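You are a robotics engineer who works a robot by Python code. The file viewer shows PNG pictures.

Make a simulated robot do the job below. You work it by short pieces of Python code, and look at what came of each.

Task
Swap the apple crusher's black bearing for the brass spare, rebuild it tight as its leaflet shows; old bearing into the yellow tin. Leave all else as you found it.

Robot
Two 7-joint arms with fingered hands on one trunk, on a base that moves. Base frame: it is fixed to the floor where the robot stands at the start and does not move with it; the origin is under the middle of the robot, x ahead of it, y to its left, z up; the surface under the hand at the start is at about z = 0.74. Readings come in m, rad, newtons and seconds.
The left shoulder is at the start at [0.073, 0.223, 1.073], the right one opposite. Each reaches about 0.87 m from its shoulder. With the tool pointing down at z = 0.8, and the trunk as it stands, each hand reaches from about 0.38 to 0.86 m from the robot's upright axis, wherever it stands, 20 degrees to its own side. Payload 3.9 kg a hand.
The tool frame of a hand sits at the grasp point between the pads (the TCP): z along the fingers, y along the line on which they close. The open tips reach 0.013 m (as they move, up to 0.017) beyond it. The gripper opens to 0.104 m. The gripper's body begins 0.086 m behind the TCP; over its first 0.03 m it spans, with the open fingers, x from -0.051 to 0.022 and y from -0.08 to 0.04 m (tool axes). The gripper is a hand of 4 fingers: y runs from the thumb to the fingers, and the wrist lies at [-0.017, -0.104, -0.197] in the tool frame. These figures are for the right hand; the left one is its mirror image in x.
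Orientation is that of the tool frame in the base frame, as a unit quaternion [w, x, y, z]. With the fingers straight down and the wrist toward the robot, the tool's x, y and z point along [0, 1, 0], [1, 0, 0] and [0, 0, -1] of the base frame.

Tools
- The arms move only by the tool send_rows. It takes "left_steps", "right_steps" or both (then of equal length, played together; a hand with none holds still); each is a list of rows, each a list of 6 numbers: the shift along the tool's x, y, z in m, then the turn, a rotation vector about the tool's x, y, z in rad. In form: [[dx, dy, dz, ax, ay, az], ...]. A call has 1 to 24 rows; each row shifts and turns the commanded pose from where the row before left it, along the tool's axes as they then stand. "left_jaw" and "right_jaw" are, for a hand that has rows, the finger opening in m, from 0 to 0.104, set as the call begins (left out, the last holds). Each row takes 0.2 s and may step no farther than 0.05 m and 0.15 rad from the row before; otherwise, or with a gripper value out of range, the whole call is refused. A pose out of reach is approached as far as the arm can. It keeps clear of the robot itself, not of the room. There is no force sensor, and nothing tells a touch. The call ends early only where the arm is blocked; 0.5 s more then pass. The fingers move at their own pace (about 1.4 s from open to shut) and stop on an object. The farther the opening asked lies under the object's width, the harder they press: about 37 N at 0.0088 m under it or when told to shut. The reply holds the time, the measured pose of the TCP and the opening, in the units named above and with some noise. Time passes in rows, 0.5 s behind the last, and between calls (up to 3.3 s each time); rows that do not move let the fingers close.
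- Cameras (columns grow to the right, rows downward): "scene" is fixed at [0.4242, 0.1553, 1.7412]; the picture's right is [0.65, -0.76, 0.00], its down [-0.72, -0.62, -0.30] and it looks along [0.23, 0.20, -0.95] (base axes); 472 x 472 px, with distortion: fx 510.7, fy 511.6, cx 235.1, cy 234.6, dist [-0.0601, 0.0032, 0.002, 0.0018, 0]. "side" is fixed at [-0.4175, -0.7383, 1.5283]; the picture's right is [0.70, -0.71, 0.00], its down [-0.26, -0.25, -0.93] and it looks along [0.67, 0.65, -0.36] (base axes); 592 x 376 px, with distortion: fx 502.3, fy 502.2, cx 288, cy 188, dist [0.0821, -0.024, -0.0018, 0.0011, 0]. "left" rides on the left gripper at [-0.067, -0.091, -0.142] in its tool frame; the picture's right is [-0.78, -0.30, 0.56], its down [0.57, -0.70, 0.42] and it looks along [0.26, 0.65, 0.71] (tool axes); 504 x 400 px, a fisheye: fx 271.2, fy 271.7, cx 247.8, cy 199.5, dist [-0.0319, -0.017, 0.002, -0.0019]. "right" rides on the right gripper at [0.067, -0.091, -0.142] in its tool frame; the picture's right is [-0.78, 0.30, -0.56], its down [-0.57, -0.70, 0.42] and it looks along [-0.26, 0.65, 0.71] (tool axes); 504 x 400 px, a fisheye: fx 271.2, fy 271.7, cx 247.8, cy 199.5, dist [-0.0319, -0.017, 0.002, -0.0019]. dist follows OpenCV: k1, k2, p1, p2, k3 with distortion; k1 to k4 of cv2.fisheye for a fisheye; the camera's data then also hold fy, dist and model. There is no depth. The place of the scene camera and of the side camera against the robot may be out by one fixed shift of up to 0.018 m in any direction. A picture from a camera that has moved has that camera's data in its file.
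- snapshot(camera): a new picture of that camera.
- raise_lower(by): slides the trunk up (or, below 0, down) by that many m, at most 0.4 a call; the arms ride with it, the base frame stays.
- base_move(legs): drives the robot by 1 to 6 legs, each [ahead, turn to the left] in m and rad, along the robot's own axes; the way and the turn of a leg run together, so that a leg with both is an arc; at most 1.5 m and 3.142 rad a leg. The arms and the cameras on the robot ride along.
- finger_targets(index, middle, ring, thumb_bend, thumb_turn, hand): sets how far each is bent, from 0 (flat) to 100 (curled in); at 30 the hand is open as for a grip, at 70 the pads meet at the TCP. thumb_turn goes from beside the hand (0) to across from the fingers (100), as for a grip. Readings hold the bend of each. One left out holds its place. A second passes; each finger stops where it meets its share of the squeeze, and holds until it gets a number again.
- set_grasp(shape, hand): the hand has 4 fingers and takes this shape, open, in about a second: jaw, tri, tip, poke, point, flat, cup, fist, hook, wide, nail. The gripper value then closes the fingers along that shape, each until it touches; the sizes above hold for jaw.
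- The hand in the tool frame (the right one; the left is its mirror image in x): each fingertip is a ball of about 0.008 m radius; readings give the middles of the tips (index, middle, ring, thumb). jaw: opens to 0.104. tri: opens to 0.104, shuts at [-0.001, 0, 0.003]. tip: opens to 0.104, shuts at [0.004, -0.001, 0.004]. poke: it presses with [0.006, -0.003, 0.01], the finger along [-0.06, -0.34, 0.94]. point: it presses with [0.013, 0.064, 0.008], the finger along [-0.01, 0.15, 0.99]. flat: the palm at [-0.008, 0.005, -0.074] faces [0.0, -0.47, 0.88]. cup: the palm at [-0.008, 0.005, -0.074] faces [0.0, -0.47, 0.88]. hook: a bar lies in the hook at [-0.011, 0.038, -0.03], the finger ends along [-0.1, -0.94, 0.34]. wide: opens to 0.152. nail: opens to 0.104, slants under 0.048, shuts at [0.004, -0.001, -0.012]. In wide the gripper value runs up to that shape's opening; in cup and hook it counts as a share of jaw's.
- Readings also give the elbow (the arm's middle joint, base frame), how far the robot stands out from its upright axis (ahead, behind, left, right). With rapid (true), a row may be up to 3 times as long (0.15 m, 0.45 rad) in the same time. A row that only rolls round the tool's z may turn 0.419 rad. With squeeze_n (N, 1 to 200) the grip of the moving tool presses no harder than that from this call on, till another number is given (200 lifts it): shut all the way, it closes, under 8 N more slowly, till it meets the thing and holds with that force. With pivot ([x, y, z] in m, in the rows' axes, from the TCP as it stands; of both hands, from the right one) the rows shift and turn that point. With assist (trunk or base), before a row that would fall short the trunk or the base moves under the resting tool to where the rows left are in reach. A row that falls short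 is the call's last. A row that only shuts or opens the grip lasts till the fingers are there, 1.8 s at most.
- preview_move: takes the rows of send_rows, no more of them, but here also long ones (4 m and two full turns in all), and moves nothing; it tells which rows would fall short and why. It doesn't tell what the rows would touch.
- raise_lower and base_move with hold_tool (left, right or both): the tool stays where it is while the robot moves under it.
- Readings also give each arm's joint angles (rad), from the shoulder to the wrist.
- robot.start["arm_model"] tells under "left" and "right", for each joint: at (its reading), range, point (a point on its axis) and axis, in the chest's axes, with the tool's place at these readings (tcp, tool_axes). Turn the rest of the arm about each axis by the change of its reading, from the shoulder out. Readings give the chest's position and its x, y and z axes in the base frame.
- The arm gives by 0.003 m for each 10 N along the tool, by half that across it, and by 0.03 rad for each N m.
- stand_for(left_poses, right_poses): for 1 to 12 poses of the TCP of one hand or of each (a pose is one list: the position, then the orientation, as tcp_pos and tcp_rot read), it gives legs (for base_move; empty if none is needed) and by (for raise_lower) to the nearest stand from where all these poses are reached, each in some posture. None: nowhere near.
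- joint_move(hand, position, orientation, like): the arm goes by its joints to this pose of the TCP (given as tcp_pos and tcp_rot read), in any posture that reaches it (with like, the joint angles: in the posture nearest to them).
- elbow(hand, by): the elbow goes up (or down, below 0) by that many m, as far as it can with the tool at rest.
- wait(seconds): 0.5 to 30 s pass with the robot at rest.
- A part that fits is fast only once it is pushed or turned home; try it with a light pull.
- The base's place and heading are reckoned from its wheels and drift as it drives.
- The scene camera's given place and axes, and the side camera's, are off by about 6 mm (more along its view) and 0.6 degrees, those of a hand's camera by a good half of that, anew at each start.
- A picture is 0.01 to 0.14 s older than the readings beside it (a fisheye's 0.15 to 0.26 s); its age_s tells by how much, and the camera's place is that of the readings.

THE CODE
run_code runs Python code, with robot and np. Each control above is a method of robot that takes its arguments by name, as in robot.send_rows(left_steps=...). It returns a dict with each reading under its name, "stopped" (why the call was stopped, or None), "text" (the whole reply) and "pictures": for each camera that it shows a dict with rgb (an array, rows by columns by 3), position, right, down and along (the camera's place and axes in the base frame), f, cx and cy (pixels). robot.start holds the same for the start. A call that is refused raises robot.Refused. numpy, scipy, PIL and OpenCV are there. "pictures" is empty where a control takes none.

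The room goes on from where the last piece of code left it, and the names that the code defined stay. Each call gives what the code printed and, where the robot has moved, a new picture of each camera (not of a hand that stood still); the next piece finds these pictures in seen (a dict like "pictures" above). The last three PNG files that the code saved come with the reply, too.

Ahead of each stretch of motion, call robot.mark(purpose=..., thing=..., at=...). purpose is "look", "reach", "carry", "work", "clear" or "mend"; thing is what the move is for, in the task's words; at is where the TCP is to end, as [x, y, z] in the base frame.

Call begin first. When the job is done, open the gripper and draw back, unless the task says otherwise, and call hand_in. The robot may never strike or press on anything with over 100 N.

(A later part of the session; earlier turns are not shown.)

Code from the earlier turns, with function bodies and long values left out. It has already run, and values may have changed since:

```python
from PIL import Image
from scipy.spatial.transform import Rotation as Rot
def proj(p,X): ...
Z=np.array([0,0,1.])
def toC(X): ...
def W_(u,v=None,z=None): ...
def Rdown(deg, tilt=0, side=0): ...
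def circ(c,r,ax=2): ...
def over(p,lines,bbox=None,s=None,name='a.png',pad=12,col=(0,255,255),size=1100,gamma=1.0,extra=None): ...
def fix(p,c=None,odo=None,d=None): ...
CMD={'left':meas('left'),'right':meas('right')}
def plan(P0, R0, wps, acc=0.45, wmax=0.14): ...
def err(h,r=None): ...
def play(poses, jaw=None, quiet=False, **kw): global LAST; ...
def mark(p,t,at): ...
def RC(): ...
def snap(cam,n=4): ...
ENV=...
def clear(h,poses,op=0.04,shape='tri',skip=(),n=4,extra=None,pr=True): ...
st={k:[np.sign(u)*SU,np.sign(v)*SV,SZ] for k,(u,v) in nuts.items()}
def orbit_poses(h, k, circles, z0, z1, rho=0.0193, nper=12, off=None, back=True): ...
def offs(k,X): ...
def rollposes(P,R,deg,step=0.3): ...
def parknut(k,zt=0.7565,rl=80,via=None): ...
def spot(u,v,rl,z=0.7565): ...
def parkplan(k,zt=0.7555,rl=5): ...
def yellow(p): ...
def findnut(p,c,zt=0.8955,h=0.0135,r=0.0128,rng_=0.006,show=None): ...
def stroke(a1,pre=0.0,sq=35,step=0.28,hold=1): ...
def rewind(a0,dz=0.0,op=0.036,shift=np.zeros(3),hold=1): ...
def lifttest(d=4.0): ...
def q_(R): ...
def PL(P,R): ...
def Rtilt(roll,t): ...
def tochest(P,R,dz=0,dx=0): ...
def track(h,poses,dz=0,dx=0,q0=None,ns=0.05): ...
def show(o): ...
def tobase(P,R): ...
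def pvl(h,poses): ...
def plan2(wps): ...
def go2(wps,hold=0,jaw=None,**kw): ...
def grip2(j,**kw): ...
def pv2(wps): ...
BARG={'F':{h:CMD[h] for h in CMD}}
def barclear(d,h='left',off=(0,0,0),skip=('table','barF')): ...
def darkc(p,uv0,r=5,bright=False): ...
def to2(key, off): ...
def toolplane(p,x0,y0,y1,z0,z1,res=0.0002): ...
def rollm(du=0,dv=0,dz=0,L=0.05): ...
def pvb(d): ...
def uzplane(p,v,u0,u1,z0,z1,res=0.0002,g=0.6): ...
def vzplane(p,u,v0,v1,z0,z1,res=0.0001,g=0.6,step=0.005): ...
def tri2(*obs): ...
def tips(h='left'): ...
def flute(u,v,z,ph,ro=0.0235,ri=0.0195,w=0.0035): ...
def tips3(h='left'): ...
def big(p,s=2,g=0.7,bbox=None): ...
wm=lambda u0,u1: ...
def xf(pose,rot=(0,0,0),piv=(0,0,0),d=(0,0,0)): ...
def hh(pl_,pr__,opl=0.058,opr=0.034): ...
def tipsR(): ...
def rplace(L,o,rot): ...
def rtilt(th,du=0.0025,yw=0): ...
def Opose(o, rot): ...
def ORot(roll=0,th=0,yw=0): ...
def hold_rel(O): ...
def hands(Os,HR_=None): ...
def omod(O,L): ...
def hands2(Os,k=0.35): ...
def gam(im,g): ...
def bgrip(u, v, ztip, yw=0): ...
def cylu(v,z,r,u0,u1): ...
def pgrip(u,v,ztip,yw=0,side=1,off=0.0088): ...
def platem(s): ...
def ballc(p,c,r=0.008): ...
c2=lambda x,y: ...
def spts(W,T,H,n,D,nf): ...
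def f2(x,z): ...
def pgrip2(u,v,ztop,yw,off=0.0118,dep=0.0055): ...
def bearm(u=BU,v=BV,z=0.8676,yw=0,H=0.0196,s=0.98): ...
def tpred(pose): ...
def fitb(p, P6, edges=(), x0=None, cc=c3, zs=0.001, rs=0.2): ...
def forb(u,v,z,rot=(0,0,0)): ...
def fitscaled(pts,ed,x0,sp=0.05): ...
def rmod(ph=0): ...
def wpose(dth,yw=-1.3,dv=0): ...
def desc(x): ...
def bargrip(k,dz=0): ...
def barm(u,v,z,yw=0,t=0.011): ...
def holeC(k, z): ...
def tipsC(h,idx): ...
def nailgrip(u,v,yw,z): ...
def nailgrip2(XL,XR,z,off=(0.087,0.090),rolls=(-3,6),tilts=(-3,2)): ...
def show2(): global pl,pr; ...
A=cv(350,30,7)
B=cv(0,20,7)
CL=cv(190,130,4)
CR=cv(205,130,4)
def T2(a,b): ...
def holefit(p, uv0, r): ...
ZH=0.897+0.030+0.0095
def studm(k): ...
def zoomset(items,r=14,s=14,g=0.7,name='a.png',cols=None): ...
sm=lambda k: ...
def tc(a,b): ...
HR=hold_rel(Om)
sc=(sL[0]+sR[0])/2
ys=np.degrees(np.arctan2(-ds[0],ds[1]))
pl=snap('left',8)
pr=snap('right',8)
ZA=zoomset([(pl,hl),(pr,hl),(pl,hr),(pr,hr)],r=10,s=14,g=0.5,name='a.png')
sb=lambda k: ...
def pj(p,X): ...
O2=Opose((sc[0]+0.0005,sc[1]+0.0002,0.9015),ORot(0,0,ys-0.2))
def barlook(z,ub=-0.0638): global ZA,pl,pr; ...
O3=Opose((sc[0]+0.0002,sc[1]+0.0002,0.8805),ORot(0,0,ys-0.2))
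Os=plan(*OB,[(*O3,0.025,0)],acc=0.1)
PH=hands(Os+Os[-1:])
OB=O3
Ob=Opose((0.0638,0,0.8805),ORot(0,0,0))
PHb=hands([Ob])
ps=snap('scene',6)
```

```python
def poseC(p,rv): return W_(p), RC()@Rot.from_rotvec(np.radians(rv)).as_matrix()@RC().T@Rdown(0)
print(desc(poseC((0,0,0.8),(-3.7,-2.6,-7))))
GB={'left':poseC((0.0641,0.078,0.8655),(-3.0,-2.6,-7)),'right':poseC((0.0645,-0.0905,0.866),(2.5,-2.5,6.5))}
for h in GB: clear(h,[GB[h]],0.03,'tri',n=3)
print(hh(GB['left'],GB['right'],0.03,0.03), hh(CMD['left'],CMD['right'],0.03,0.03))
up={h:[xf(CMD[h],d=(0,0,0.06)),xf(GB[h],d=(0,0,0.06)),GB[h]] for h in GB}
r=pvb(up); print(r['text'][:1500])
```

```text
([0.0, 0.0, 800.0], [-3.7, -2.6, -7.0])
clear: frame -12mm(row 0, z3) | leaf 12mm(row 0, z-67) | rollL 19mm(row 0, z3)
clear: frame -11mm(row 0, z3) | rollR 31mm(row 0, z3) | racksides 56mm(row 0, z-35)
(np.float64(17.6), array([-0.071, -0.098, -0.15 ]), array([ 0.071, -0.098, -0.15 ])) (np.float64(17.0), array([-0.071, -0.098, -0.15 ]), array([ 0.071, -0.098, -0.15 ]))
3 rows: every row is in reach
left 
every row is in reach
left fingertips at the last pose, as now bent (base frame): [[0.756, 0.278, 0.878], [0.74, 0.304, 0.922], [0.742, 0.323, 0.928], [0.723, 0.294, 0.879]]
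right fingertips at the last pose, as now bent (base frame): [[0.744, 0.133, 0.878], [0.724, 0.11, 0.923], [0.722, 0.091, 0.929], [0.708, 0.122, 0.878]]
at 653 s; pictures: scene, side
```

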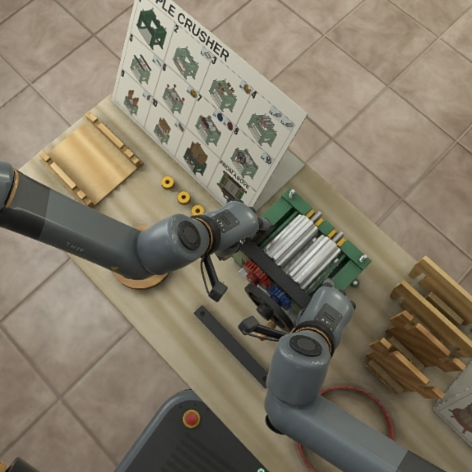

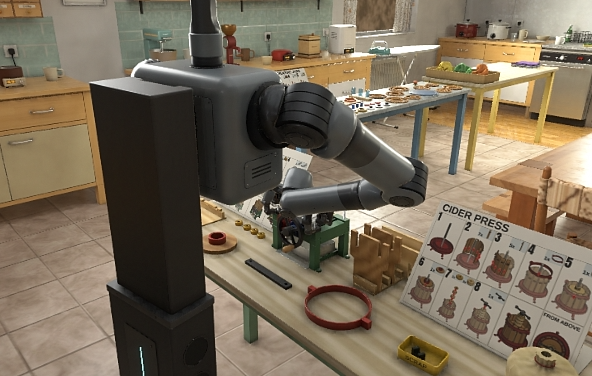

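```python
ps_=plan(*CMD['left'],[(*up['left'][0],0.2,0.02),(*up['left'][1],0.2,0.02),(*up['left'][2],0.2,0)])
show(track('left',ps_))
HRB={h:(Ob[1].T@(GB[h][0]-Ob[0]),Ob[1].T@GB[h][1]) for h in GB}
# back bar on the table: bar top so that TCP z = 0.7325 when pressed
Ot=Opose((-0.1963,-0.0215,0.7325+0.8805-0.8657),ORot(0,0,-0.56)); GT={h:v[0] for h,v in hands([Ot],HRB).items()}
print(desc(GT))
PH={}
for h in GT:
    PH[h]=plan(*CMD[h],[(*xf(CMD[h],d=(0,0,0.058)),0.12,0.02),(*xf(GT[h],d=(-0.012,0.01,0.19)),0.2,0.04),(*xf(GT[h],d=(-0.005,0,0.09)),0.2,0.03),(*xf(GT[h],d=(0,0,0.025)),0.15,0)])
    print(len(PH[h])); clear(h,PH[h][3:],0.034,'tri',n=4)
```

```text
[ 1.    1.28 -1.89  1.96 -0.14 -0.56  1.93] e=0.0000 margin 0.55 j4
     [ 1.02  1.34 -1.86  2.05 -0.05 -0.58  1.83] e=0.0000 margin 0.46 j4
     [ 1.07  1.33 -1.82  2.05  0.1  -0.57  1.72] e=0.0000 margin 0.47 j4
     [ 1.1   1.24 -1.79  1.94  0.22 -0.54  1.62] e=0.0000 margin 0.58 j4
     [ 1.13  1.15 -1.77  1.82  0.35 -0.5   1.52] e=0.0000 margin 0.70 j4
     [ 1.11  1.05 -1.75  1.67  0.39 -0.46  1.45] e=0.0000 margin 0.82 j3
     [ 1.02  1.   -1.69  1.59  0.34 -0.44  1.45] e=0.0000 margin 0.87 j3
     [ 0.97  0.97 -1.66  1.56  0.33 -0.44  1.43] e=0.0000 margin 0.91 j3
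{'left': ([-195.2, 56.5, 732.3], [-3.0, -2.6, -7.6]), 'right': ([-196.5, -112.0, 732.8], [2.5, -2.5, 5.9])}
12
clear: table -1mm(row 8, z3) | red 31mm(row 0, z4) | wheel 37mm(row 6, z-50) | frame 46mm(row 0, z4)
12
clear: table -0mm(row 8, z3) | wheel 19mm(row 1, z4) | hoop 28mm(row 8, z-35) | blue 47mm(row 0, z4)
at 653 s; pictures: none, as the robot has not moved
```

```python
mark('clear','front bar',CMD['right'][0]+0.058*Z)
grip2(0.034)
mark('reach','back bar',GT['right'][0])
play({h:PH[h]+PH[h][-1:] for h in PH})
pl=snap('left',8); pr=snap('right',8)
L=barm(-0.1963,-0.0215,0.7515,-0.56,t=0.0095)
over(pl,L,bbox=(170,40,500,330),s=3.3,gamma=0.6,name='b.png'); over(pr,L,bbox=(5,40,335,330),s=3.3,gamma=0.6,name='c.png');
hl=np.array([-0.1955,0.0642,0.7515]); hr=np.array([-0.1972,-0.1072,0.7515])
ZA=zoomset([(pl,hl),(pr,hl),(pl,hr),(pr,hr)],r=14,s=10,g=0.55,name='a.png')
```

```text
left t=654.8 C=[-60.7  86.6 864.3] roll=-3.0 err mm=[ 2.6 -1.3 -0.3] deg=[ 0.2 -0.2 -0.5] open=0.0346 q=[ 1.03  1.24 -1.95  1.92 -0.2  -0.56  2.01] 
right t=654.8 C=[-60.2 -90.1 866.4] roll=6.5 err mm=[ 2.3 -0.2  0.2] deg=[ 0.  -0.1 -0. ] open=0.0345 q=[ 0.85  0.57 -1.64  1.84  0.11 -1.35  1.88] 
left t=657.9 C=[-195.1   57.2  756.2] roll=-7.9 err mm=[ 0.1  0.7 -1.1] deg=[ 0.  -0.5 -0.4] open=0.0342 q=[ 0.71  1.12 -2.    1.8  -0.73 -0.69  2.29] 
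right t=657.9 C=[-196.3 -111.8  757.9] roll=5.9 err mm=[0.2 0.2 0.1] deg=[-0.  -0.1 -0. ] open=0.0345 q=[ 0.65  0.45 -1.92  1.72 -0.19 -1.39  2.19] 
b.png left cv(170,40,3.3)
c.png right cv(5,40,3.3)
at 658 s; pictures: scene, right, left, side, b.png, c.png, a.png
```

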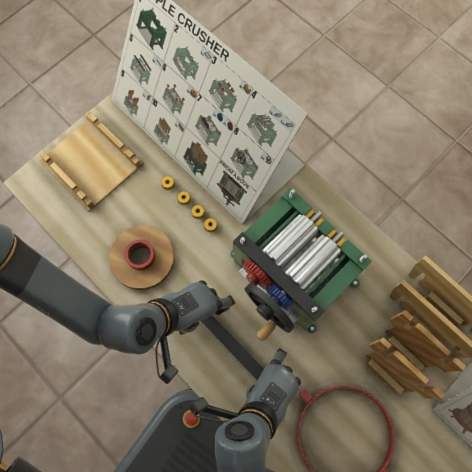

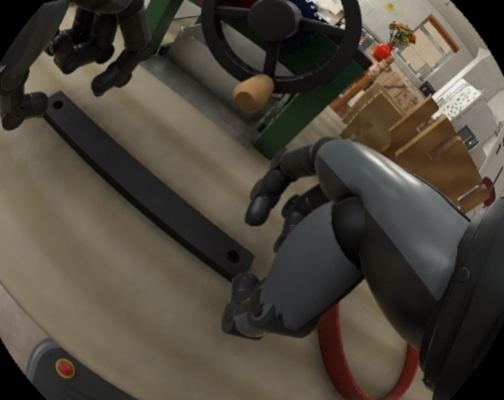

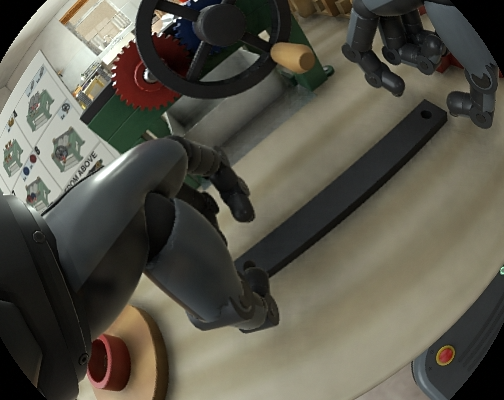

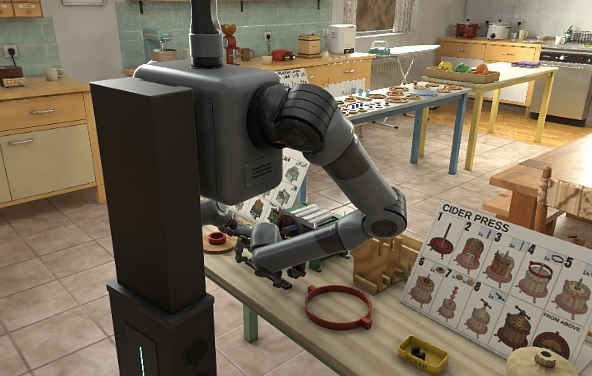

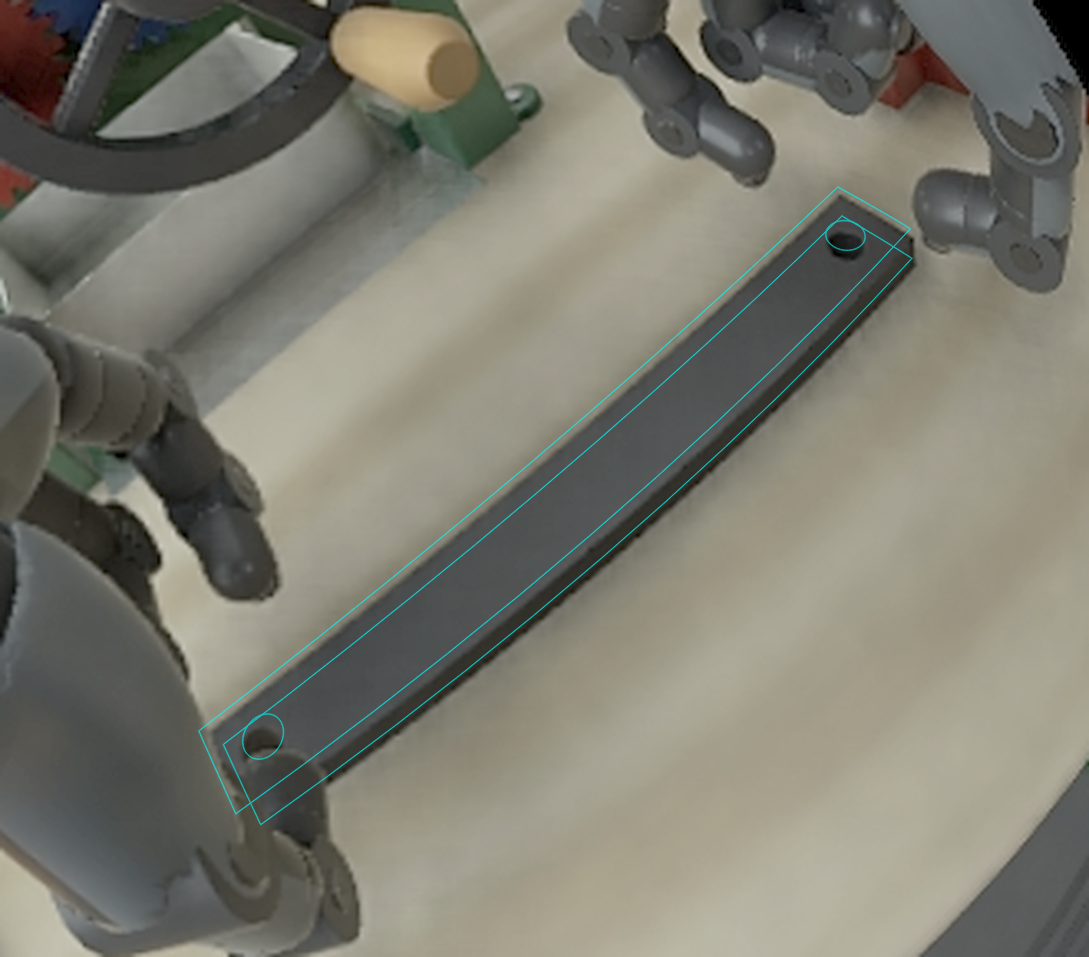

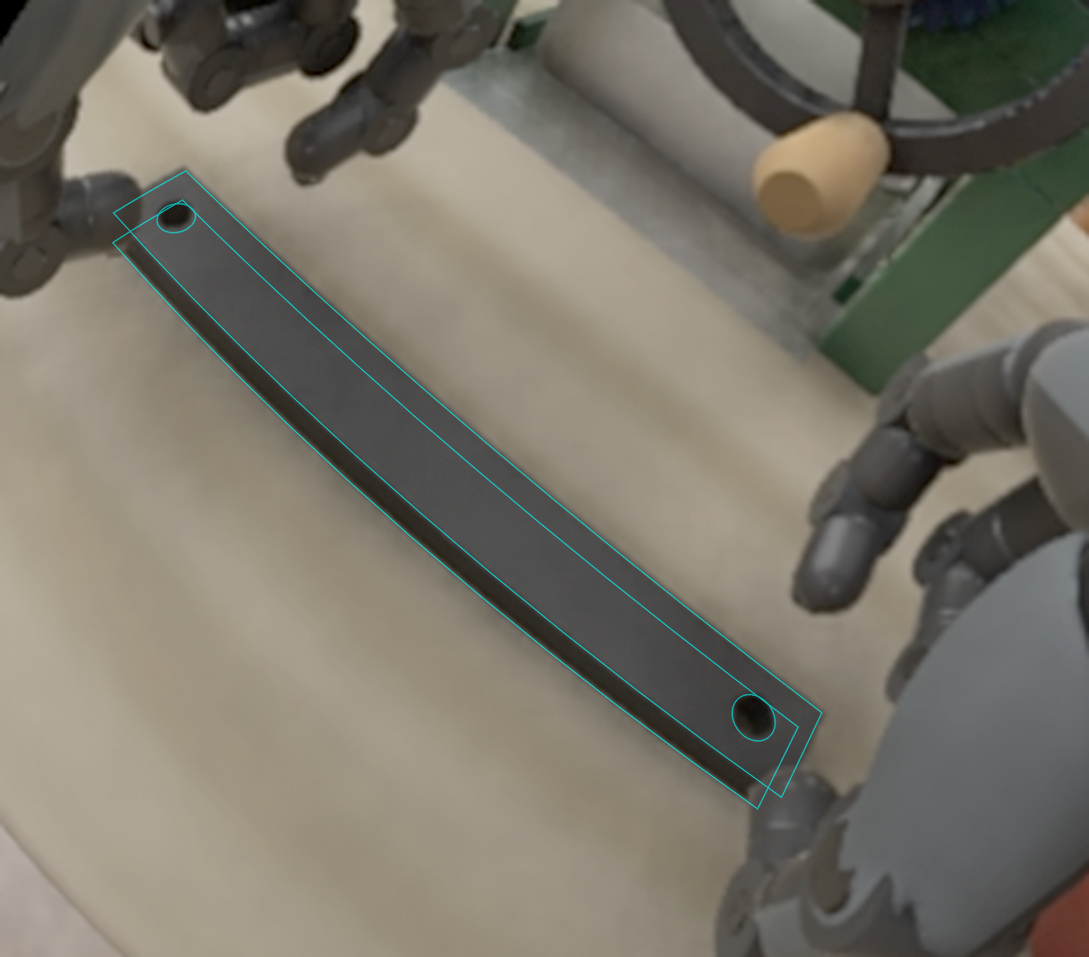

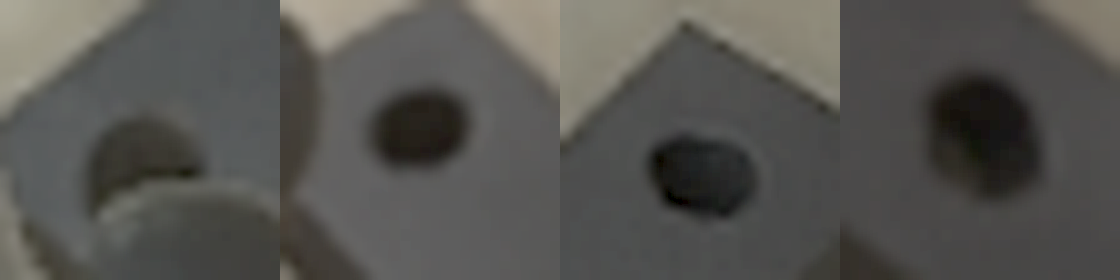

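```python
tg={'left':xf(GT['left'],d=(-0.001,0,-0.0008)),'right':xf(GT['right'],d=(-0.0005,0.0005,-0.0012))}
PH={h:plan(*CMD[h],[(*xf(tg[h],d=(0,0,0.008)),0.05,0.002),(*tg[h],0.015,0)]) for h in tg}
play(PH)
grip2(0.0,squeeze_n=12)
show2()
```

```text
left t=659.4 C=[-195.4   55.7  735.3] roll=-8.0 err mm=[ 0.9 -0.8  3.8] deg=[ 0.2 -0.2 -0.5] open=0.0351 q=[ 0.7   1.06 -2.    1.71 -0.75 -0.67  2.34] 
right t=659.4 C=[-198.6 -111.4  736.3] roll=6.0 err mm=[-1.6  0.1  4.7] deg=[0.1 0.1 0.1] open=0.0347 q=[ 0.64  0.42 -1.94  1.62 -0.2  -1.33  2.22] 
left t=661.4 C=[-197.2   54.1  735.5] roll=-7.7 err mm=[-1.  -2.4  4. ] deg=[ 0.   0.  -0.2] open=0.0244 q=[ 0.69  1.06 -2.    1.71 -0.75 -0.68  2.35] 
right t=661.4 C=[-197.3 -111.9  735.2] roll=5.8 err mm=[-0.3 -0.4  3.6] deg=[ 0.1  0.1 -0.1] open=0.0239 q=[ 0.64  0.41 -1.94  1.63 -0.19 -1.34  2.22] 
left 0.0244 [72.0, 97.0, 99.0, 50.0, 100.0] [[-180.8, 43.6, 749.2], [-217.2, 57.2, 748.9]]
right 0.0239 [72.0, 98.0, 100.0, 50.0, 100.0] [[-180.5, -102.0, 747.8], [-217.4, -113.9, 747.7]]
at 661 s; pictures: scene, right, left, side, a.png, b.png, c.png
```

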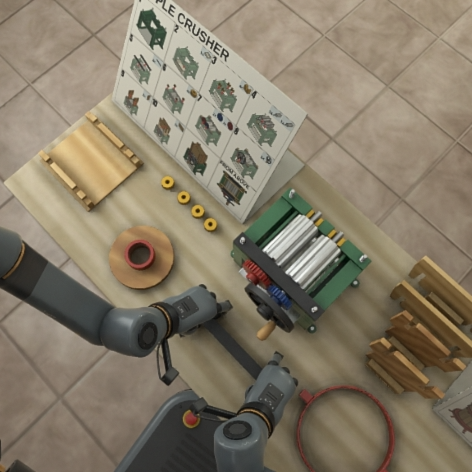

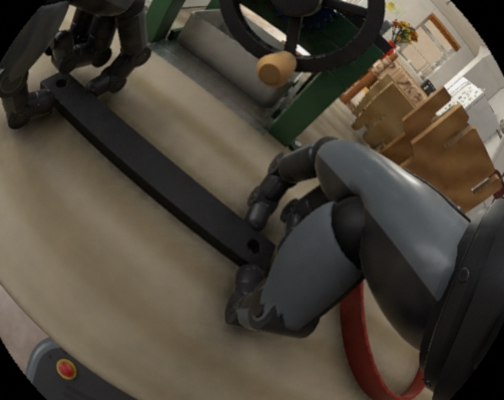

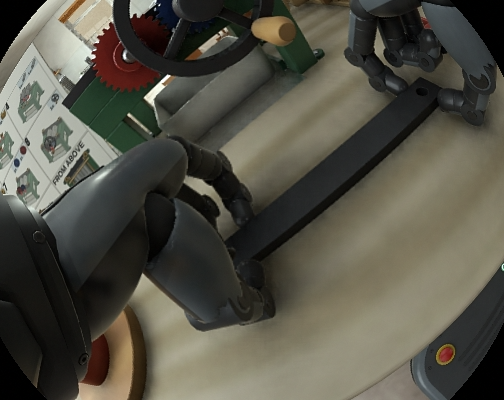

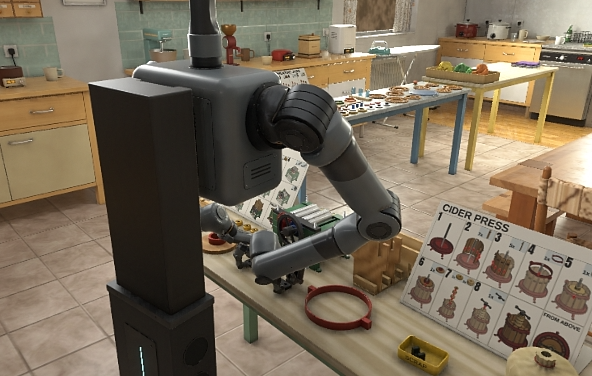

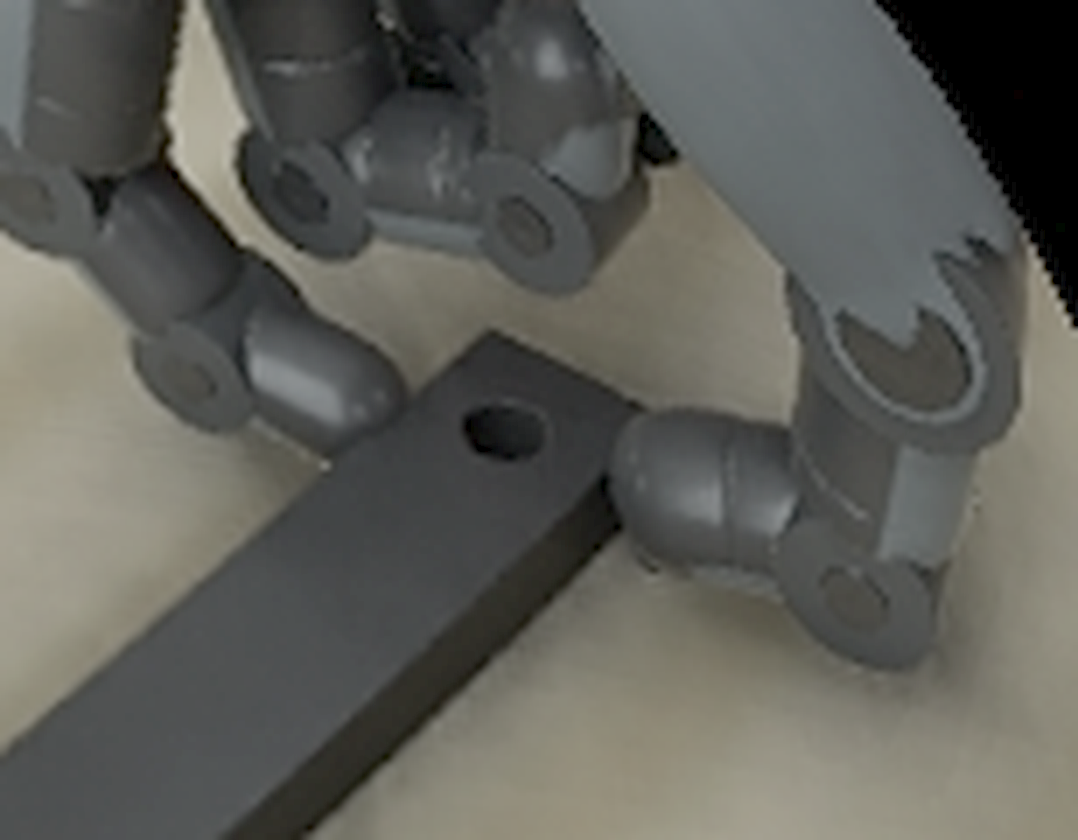

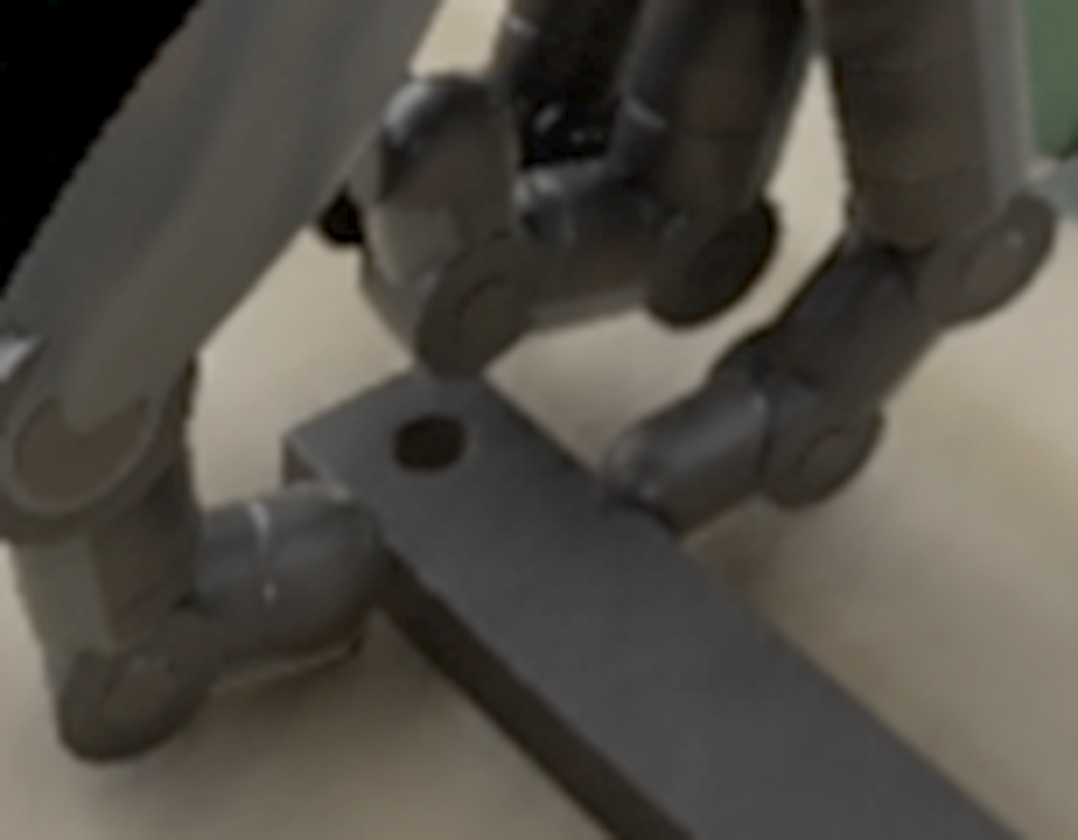

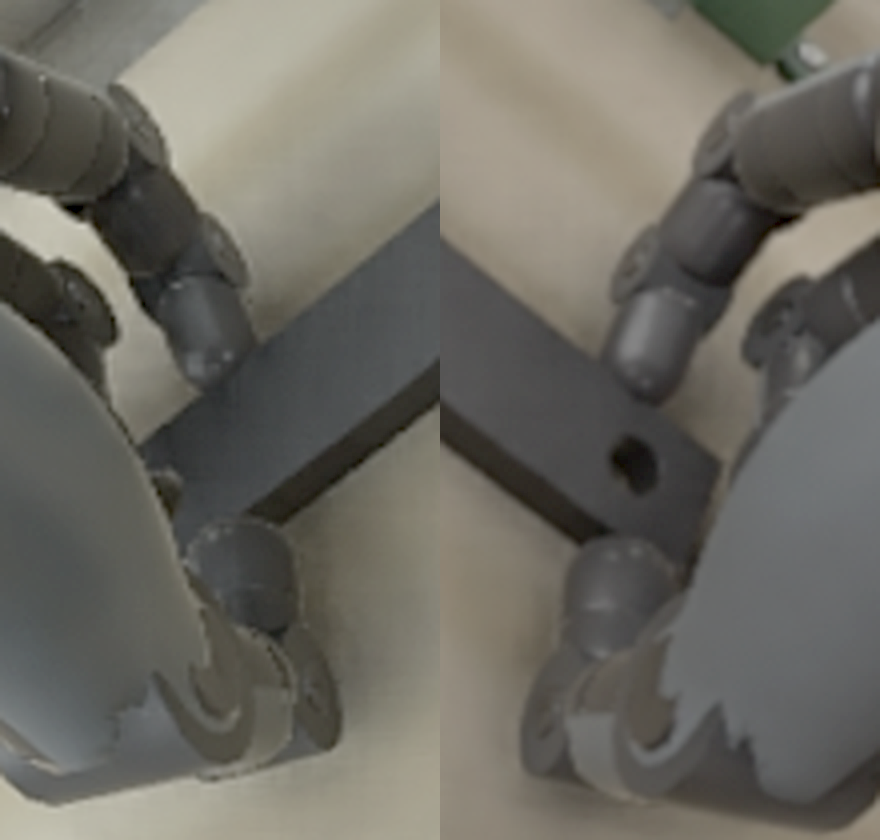

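```python
mark('carry','back bar',CMD['right'][0]+0.018*Z)
go2([((0,0,0.018),0.02,0)],hold=1)
show2()
```

```text
left t=662.8 C=[-193.7   55.5  749.5] roll=-7.5 err mm=[ 2.6 -1.   0. ] deg=[-0.  -0.1  0. ] open=0.0228 q=[ 0.71  1.1  -2.    1.78 -0.72 -0.69  2.31] 
right t=662.8 C=[-194.6 -111.7  747.5] roll=5.7 err mm=[ 2.4 -0.2 -2.1] deg=[-0.1 -0.2 -0.2] open=0.0230 q=[ 0.64  0.44 -1.92  1.68 -0.19 -1.37  2.2 ] 
left 0.0228 [72.0, 100.0, 100.0, 50.0, 100.0] [[-177.2, 45.1, 763.2], [-214.3, 57.6, 761.3]]
right 0.023 [72.0, 100.0, 100.0, 50.0, 100.0] [[-177.8, -101.9, 760.1], [-215.0, -114.5, 759.7]]
at 663 s; pictures: scene, right, left, side, a.png, b.png, c.png
```

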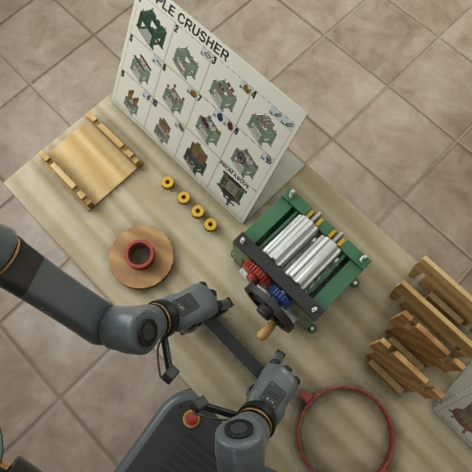

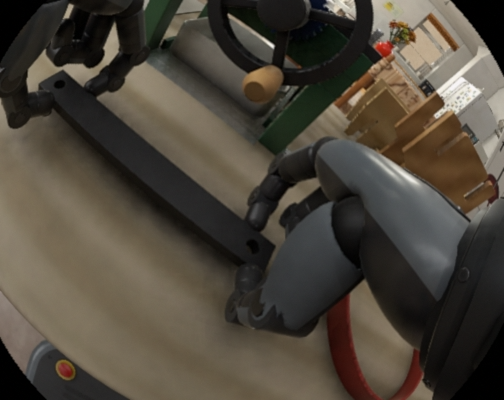

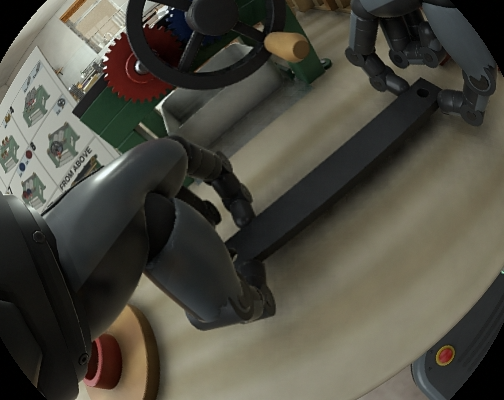

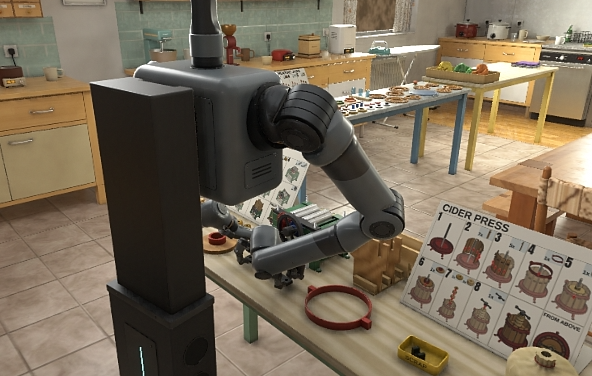

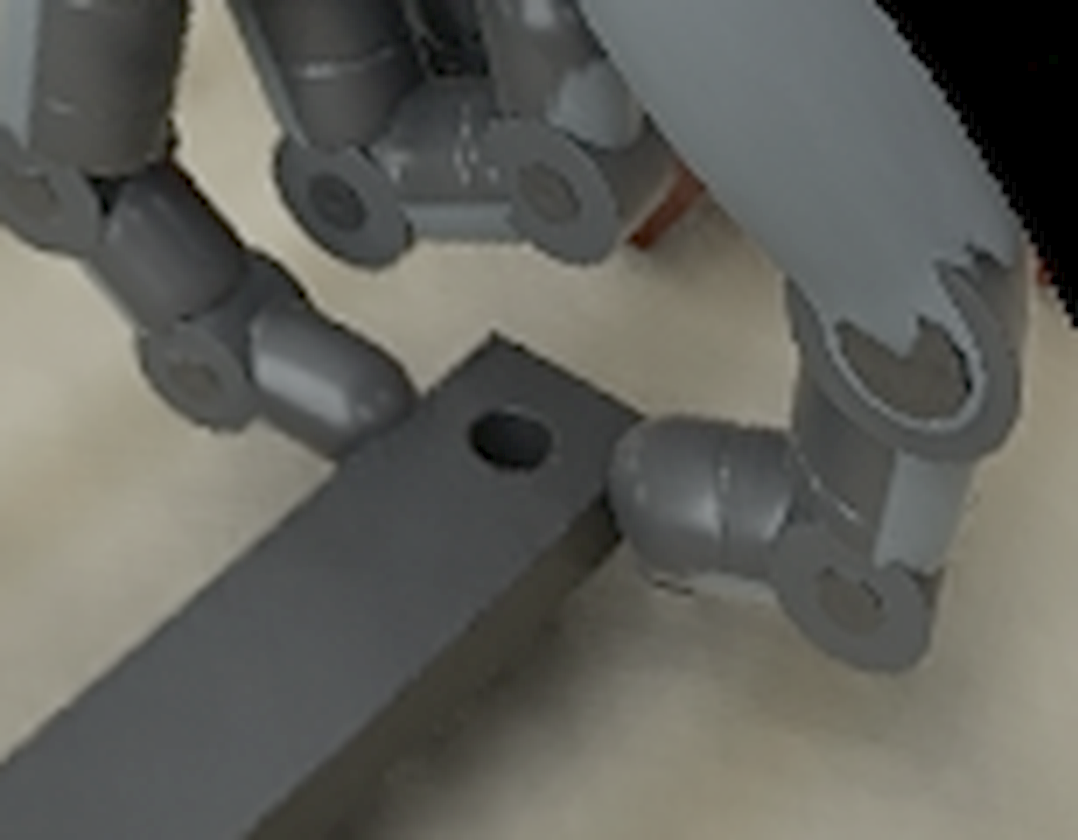

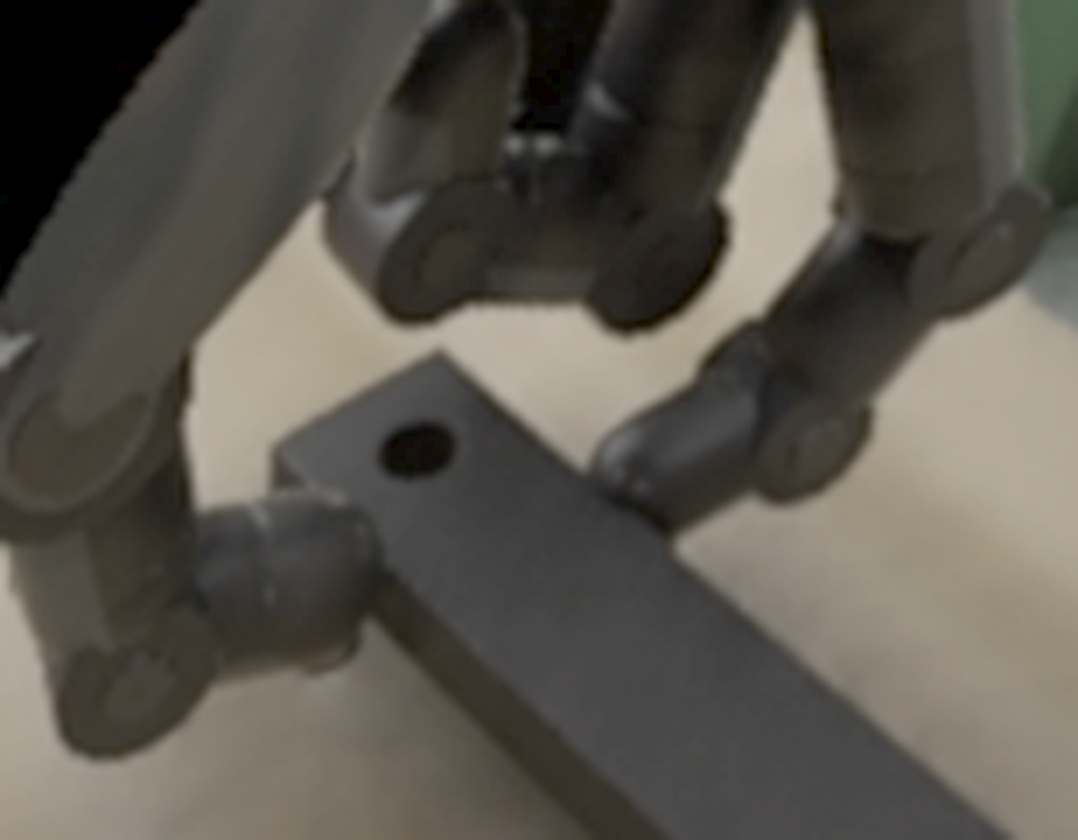

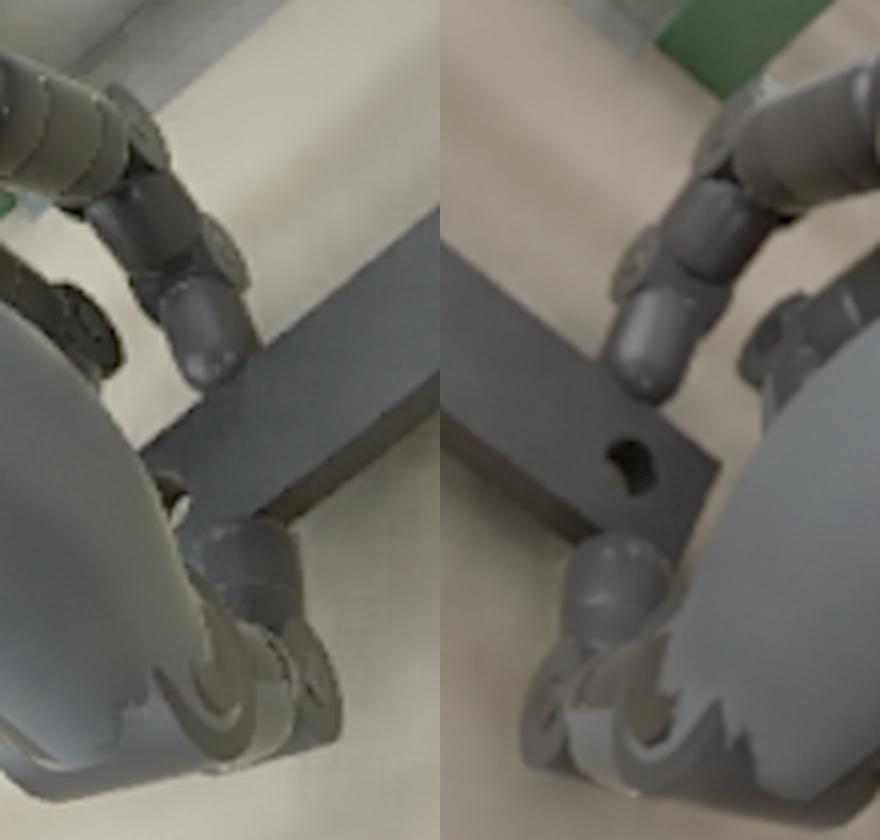

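```python
hL=tc((pl,CL(161,502)),(pr,B(418,449))); hR=tc((pl,A(511,440)),(pr,CR(629-440,467))); print(hL,hR,np.linalg.norm(hL[0]-hR[0]))
cen=(hL[0]+hR[0])/2; d=hL[0]-hR[0]; yw0=np.degrees(np.arctan2(-d[0],d[1])); print(cen,yw0)
e2=(err('left')[0]+err('right')[0])/2000
O0=Opose(cen-e2,ORot(0,0,yw0)); HR=hold_rel(O0)
Ow=[(*Opose((-0.203,-0.018,0.85),ORot(0,0,yw0*0.7)),0.10,0.04),(*Opose((-0.185,-0.008,ZH+0.009),ORot(0,0,0)),0.10,0.04),(*Opose((0.0625,0.0006,ZH+0.003),ORot(0,0,0)),0.11,0)]
Os=plan(*O0,Ow,acc=0.2); PH=hands(Os+Os[-1:]); r=pvb(PH)
for O in Os: print((toC(O[0])*1000).round(0),end=' ')
print()
for h in PH: clear(h,PH[h][2:],0.03,'tri')
print(desc({h:PH[h][-1] for h in PH}))
if r['text'].startswith('every row'):
    mark('carry','back bar',PH['right'][-1][0]); play(PH); OB=Os[-1]
    pl=snap('left',8); pr=snap('right',8)
    ex=studm('BL')+studm('BR')+platem(1); L=omod(OB,barm(0,0,0,0,t=0.0095))
    hl=np.array([0.0638,0.0857,0.94]); hr=np.array([0.0638,-0.0857,0.94])
    a=over(pl,L,extra=ex,bbox=(170,40,500,330),s=2,gamma=0.6,name=None); b=over(pr,L,extra=ex,bbox=(5,40,335,330),s=2,gamma=0.6,name=None); Image.fromarray(np.hstack([a,b])).save('c.png')
    ZA=zoomset([(pl,hl),(pr,hl),(pl,hr),(pr,hr)],r=10,s=14,g=0.5,name='a.png')
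    ZB=zoomset([(pl,sm('BL')),(pr,sm('BL')),(pl,sm('BR')),(pr,sm('BR'))],r=20,s=13,g=1.0,name='b.png',cols=2)
```

```text
(array([-0.1927,  0.0663,  0.7615]), np.float64(0.6736664832114627)) (array([-0.1954, -0.1081,  0.7631]), np.float64(0.7542857863208496)) 0.17446909932023844
[-0.1941 -0.0209  0.7623] -0.9041361022695085
23 rows: every row is in reach
left 
[-197.  -20.  771.] [-198.  -20.  787.] [-200.  -19.  806.] [-201.  -19.  826.] [-201.  -18.  845.] [-199.  -16.  865.] [-197.  -14.  884.] [-193.  -12.  903.] [-187.  -10.  922.] [-174.   -8.  937.] [-155.   -7.  944.] [-133.   -6.  944.] [-111.   -5.  944.] [-90.  -5. 943.] [-68.  -4. 943.] [-47.  -3. 942.] [-25.  -2. 942.] [ -4.  -2. 941.] [ 18.  -1. 941.] [ 39.  -0. 940.] [ 55.   0. 940.] [ 62.   1. 940.] 
clear: leaf 24mm(row 19, z-55) | red 31mm(row 10, z4) | table 34mm(row 0, z3) | rollL 37mm(row 16, z4)
clear: wheel 21mm(row 0, z-40) | table 34mm(row 0, z3) | rollR 46mm(row 16, z4) | frame 49mm(row 19, z3)
{'left': ([61.6, 77.4, 925.7], [-3.0, -2.6, -6.7]), 'right': ([63.5, -90.6, 925.8], [2.5, -2.5, 6.8])}
left t=667.6 C=[ 64.9  75.6 925.4] roll=-6.6 err mm=[ 3.3 -1.8 -0.3] deg=[-0.1  0.1 -0. ] open=0.0223 q=[ 1.35  1.05 -2.04  1.69  0.27 -0.38  1.76] 
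right t=667.6 C=[ 65.7 -90.8 924.9] roll=6.8 err mm=[ 2.2 -0.2 -0.9] deg=[-0.  -0.1 -0. ] open=0.0224 q=[ 1.    0.61 -1.5   1.66  0.35 -1.15  1.68]
at 668 s; pictures: scene, right, left, side, c.png, a.png, b.png
```

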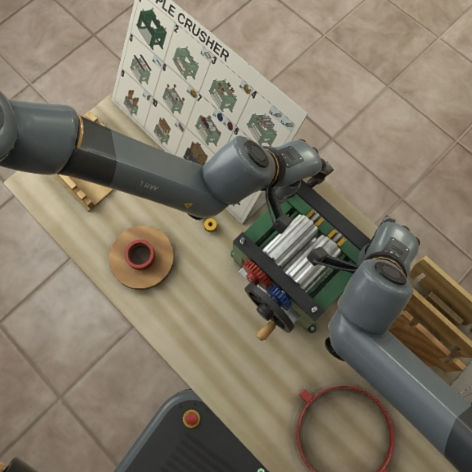

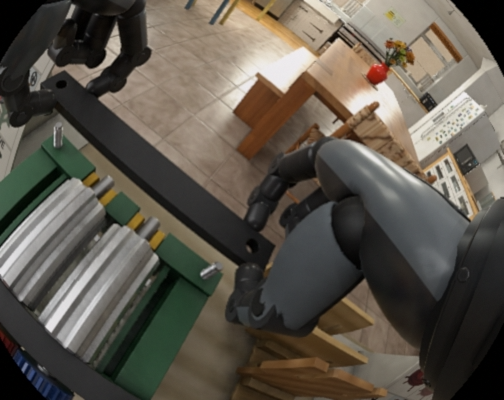

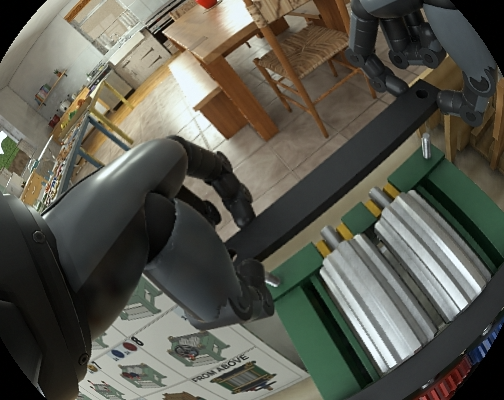

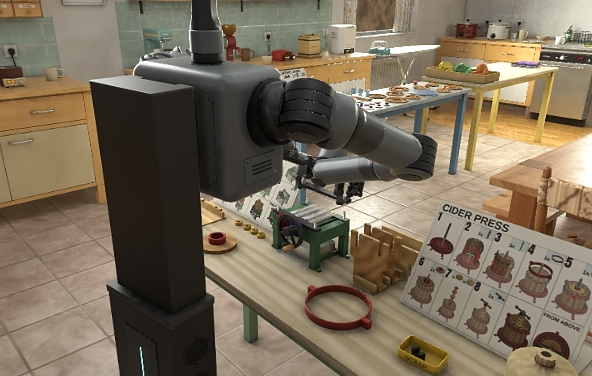

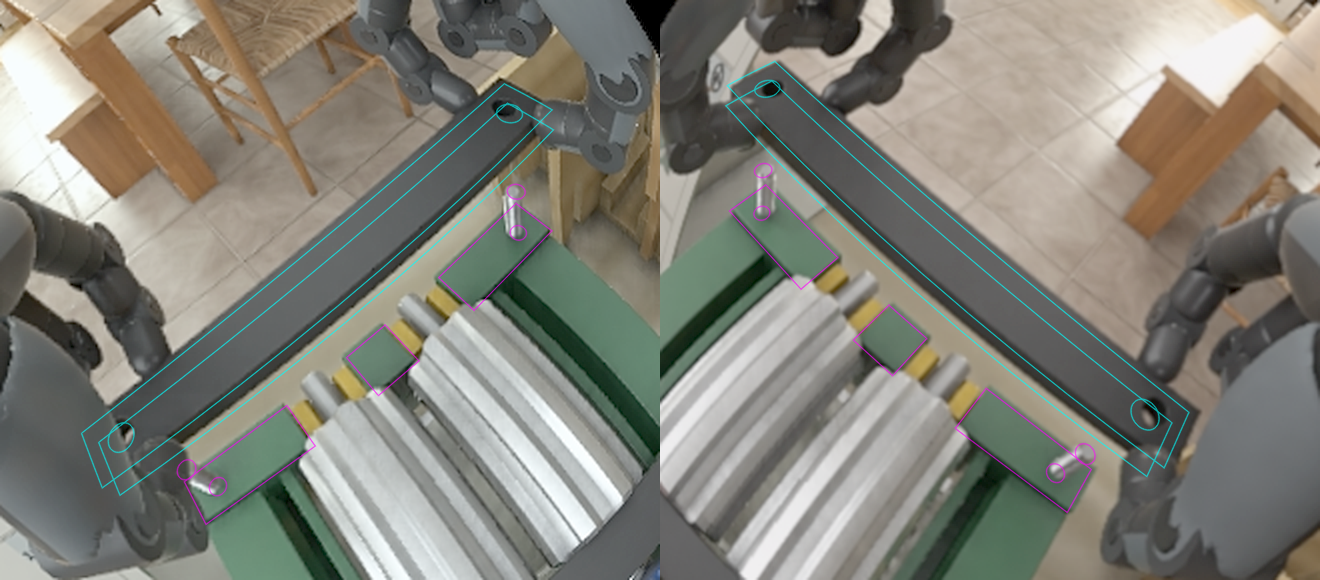

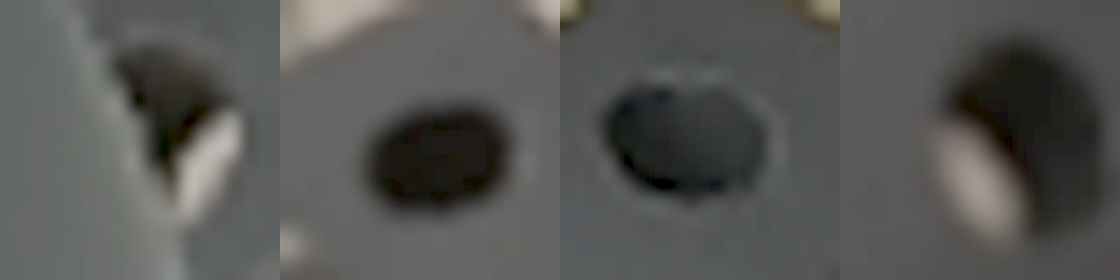

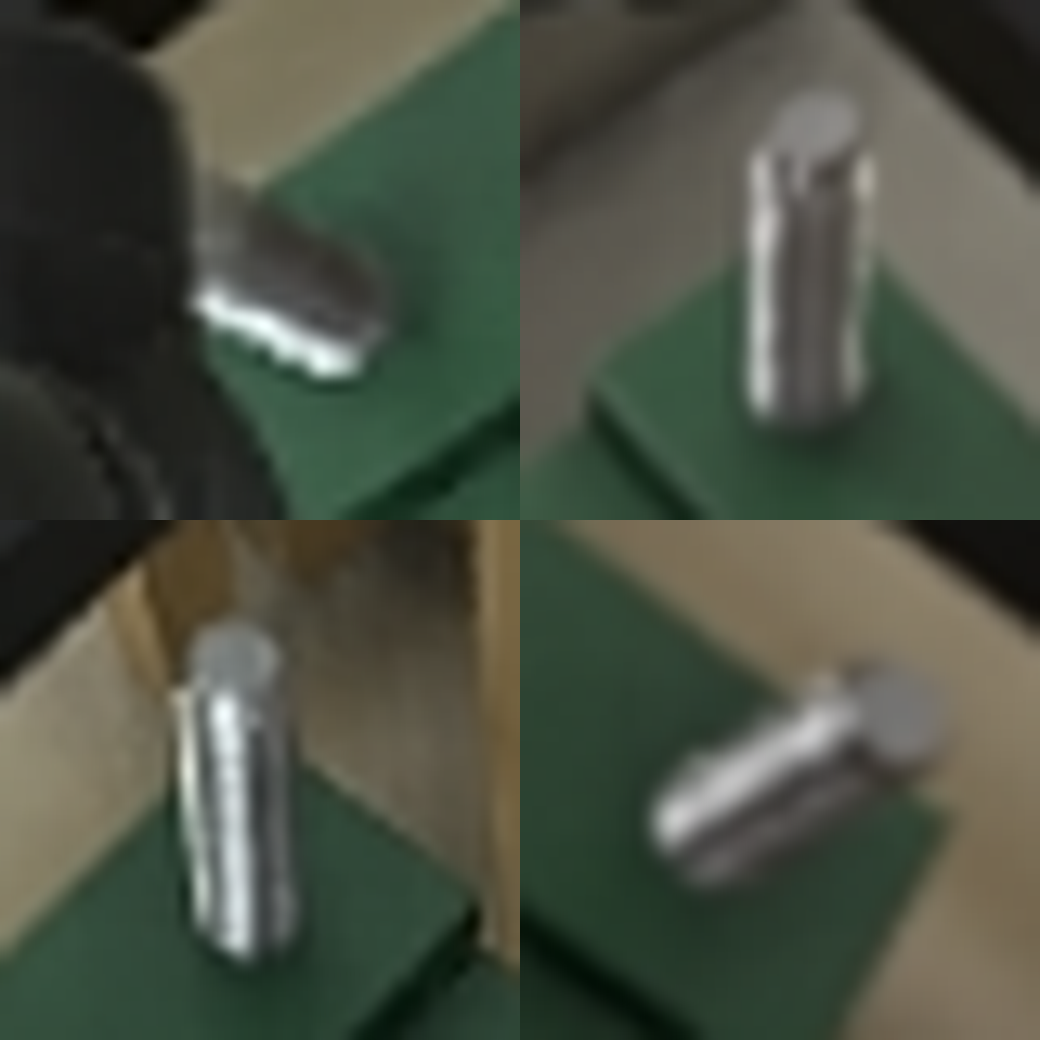

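```python
hL=tc(ZA(150,135),ZA(438,158)); hR=tc(ZA(686,140),ZA(1022,140))
sL=tc(ZB(162,199),ZB(815,124)); sR=tc(ZB(234,657),ZB(897,713))
for n,x in zip(['hL','hR','sL','sR'],[hL,hR,sL,sR]): print(n,(x[0]*1000).round(1),round(x[1],2))
print('offset L',((sL[0]-hL[0])*1000).round(1),'R',((sR[0]-hR[0])*1000).round(1), np.linalg.norm(hL[0]-hR[0]),np.linalg.norm(sL[0]-sR[0]))
```

```text
hL [ 64.7  85.5 938.9] 0.08
hR [ 67.4 -88.1 937.1] 0.23
sL [ 66.5  86.2 895.3] 0.18
sR [ 67.5 -87.1 893.3] 0.03
offset L [  1.8   0.7 -43.6] R [  0.1   1.  -43.9] 0.17364723510118468 0.17337283003723822
at 668 s; pictures: none, as the robot has not moved
```

```python
oc=toC(OB[0])
O1=Opose(oc+[0.0008,0.00085,-0.031],ORot(0,0,-0.45))
Os=plan(*OB,[(*O1,0.05,0)],acc=0.2); PH=hands(Os+Os[-1:])
play(PH); OB=O1
pl=snap('left',8); pr=snap('right',8)
hl=np.array([0.0638,0.0857,0.9085]); hr=np.array([0.0638,-0.0857,0.9085])
ZA=zoomset([(pl,hl),(pr,hl),(pl,hr),(pr,hr)],r=10,s=14,g=0.5,name='a.png')
ims=[]
for p,X in [(pl,st['BL']),(pr,st['BL']),(pl,st['BR']),(pr,st['BR'])]:
    uv=proj(fix(p),W_([X[0],X[1],0.872]))[0]; x0,y0=int(uv[0])-14,int(uv[1])-14
    ims.append(over(p,circ([X[0],X[1],0.870],0.0042)+circ([X[0],X[1],0.878],0.0042),bbox=(x0,y0,x0+28,y0+28),s=18,gamma=0.9,name=None))
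Image.fromarray(np.vstack([np.hstack(ims[:2]),np.hstack(ims[2:])])).save('b.png')
L=omod(OB,barm(0,0,0,0,t=0.0095))
a=over(pl,L,extra=ex,bbox=(170,40,500,330),s=2,gamma=0.6,name=None); b=over(pr,L,extra=ex,bbox=(5,40,335,330),s=2,gamma=0.6,name=None); Image.fromarray(np.hstack([a,b])).save('c.png')
```

```text
left t=669.0 C=[ 66.5  75.9 895.2] roll=-7.2 err mm=[ 3.5 -2.3  0.5] deg=[-0.1 -0.1 -0.1] open=0.0223 q=[ 1.27  1.01 -1.99  1.62  0.22 -0.36  1.76] 
right t=669.0 C=[ 64.7 -89.7 895. ] roll=6.4 err mm=[1.2 0.1 0.2] deg=[-0.1 -0.2  0. ] open=0.0224 q=[ 0.97  0.58 -1.51  1.6   0.3  -1.12  1.7 ]
at 669 s; pictures: scene, right, left, side, a.png, b.png, c.png
```

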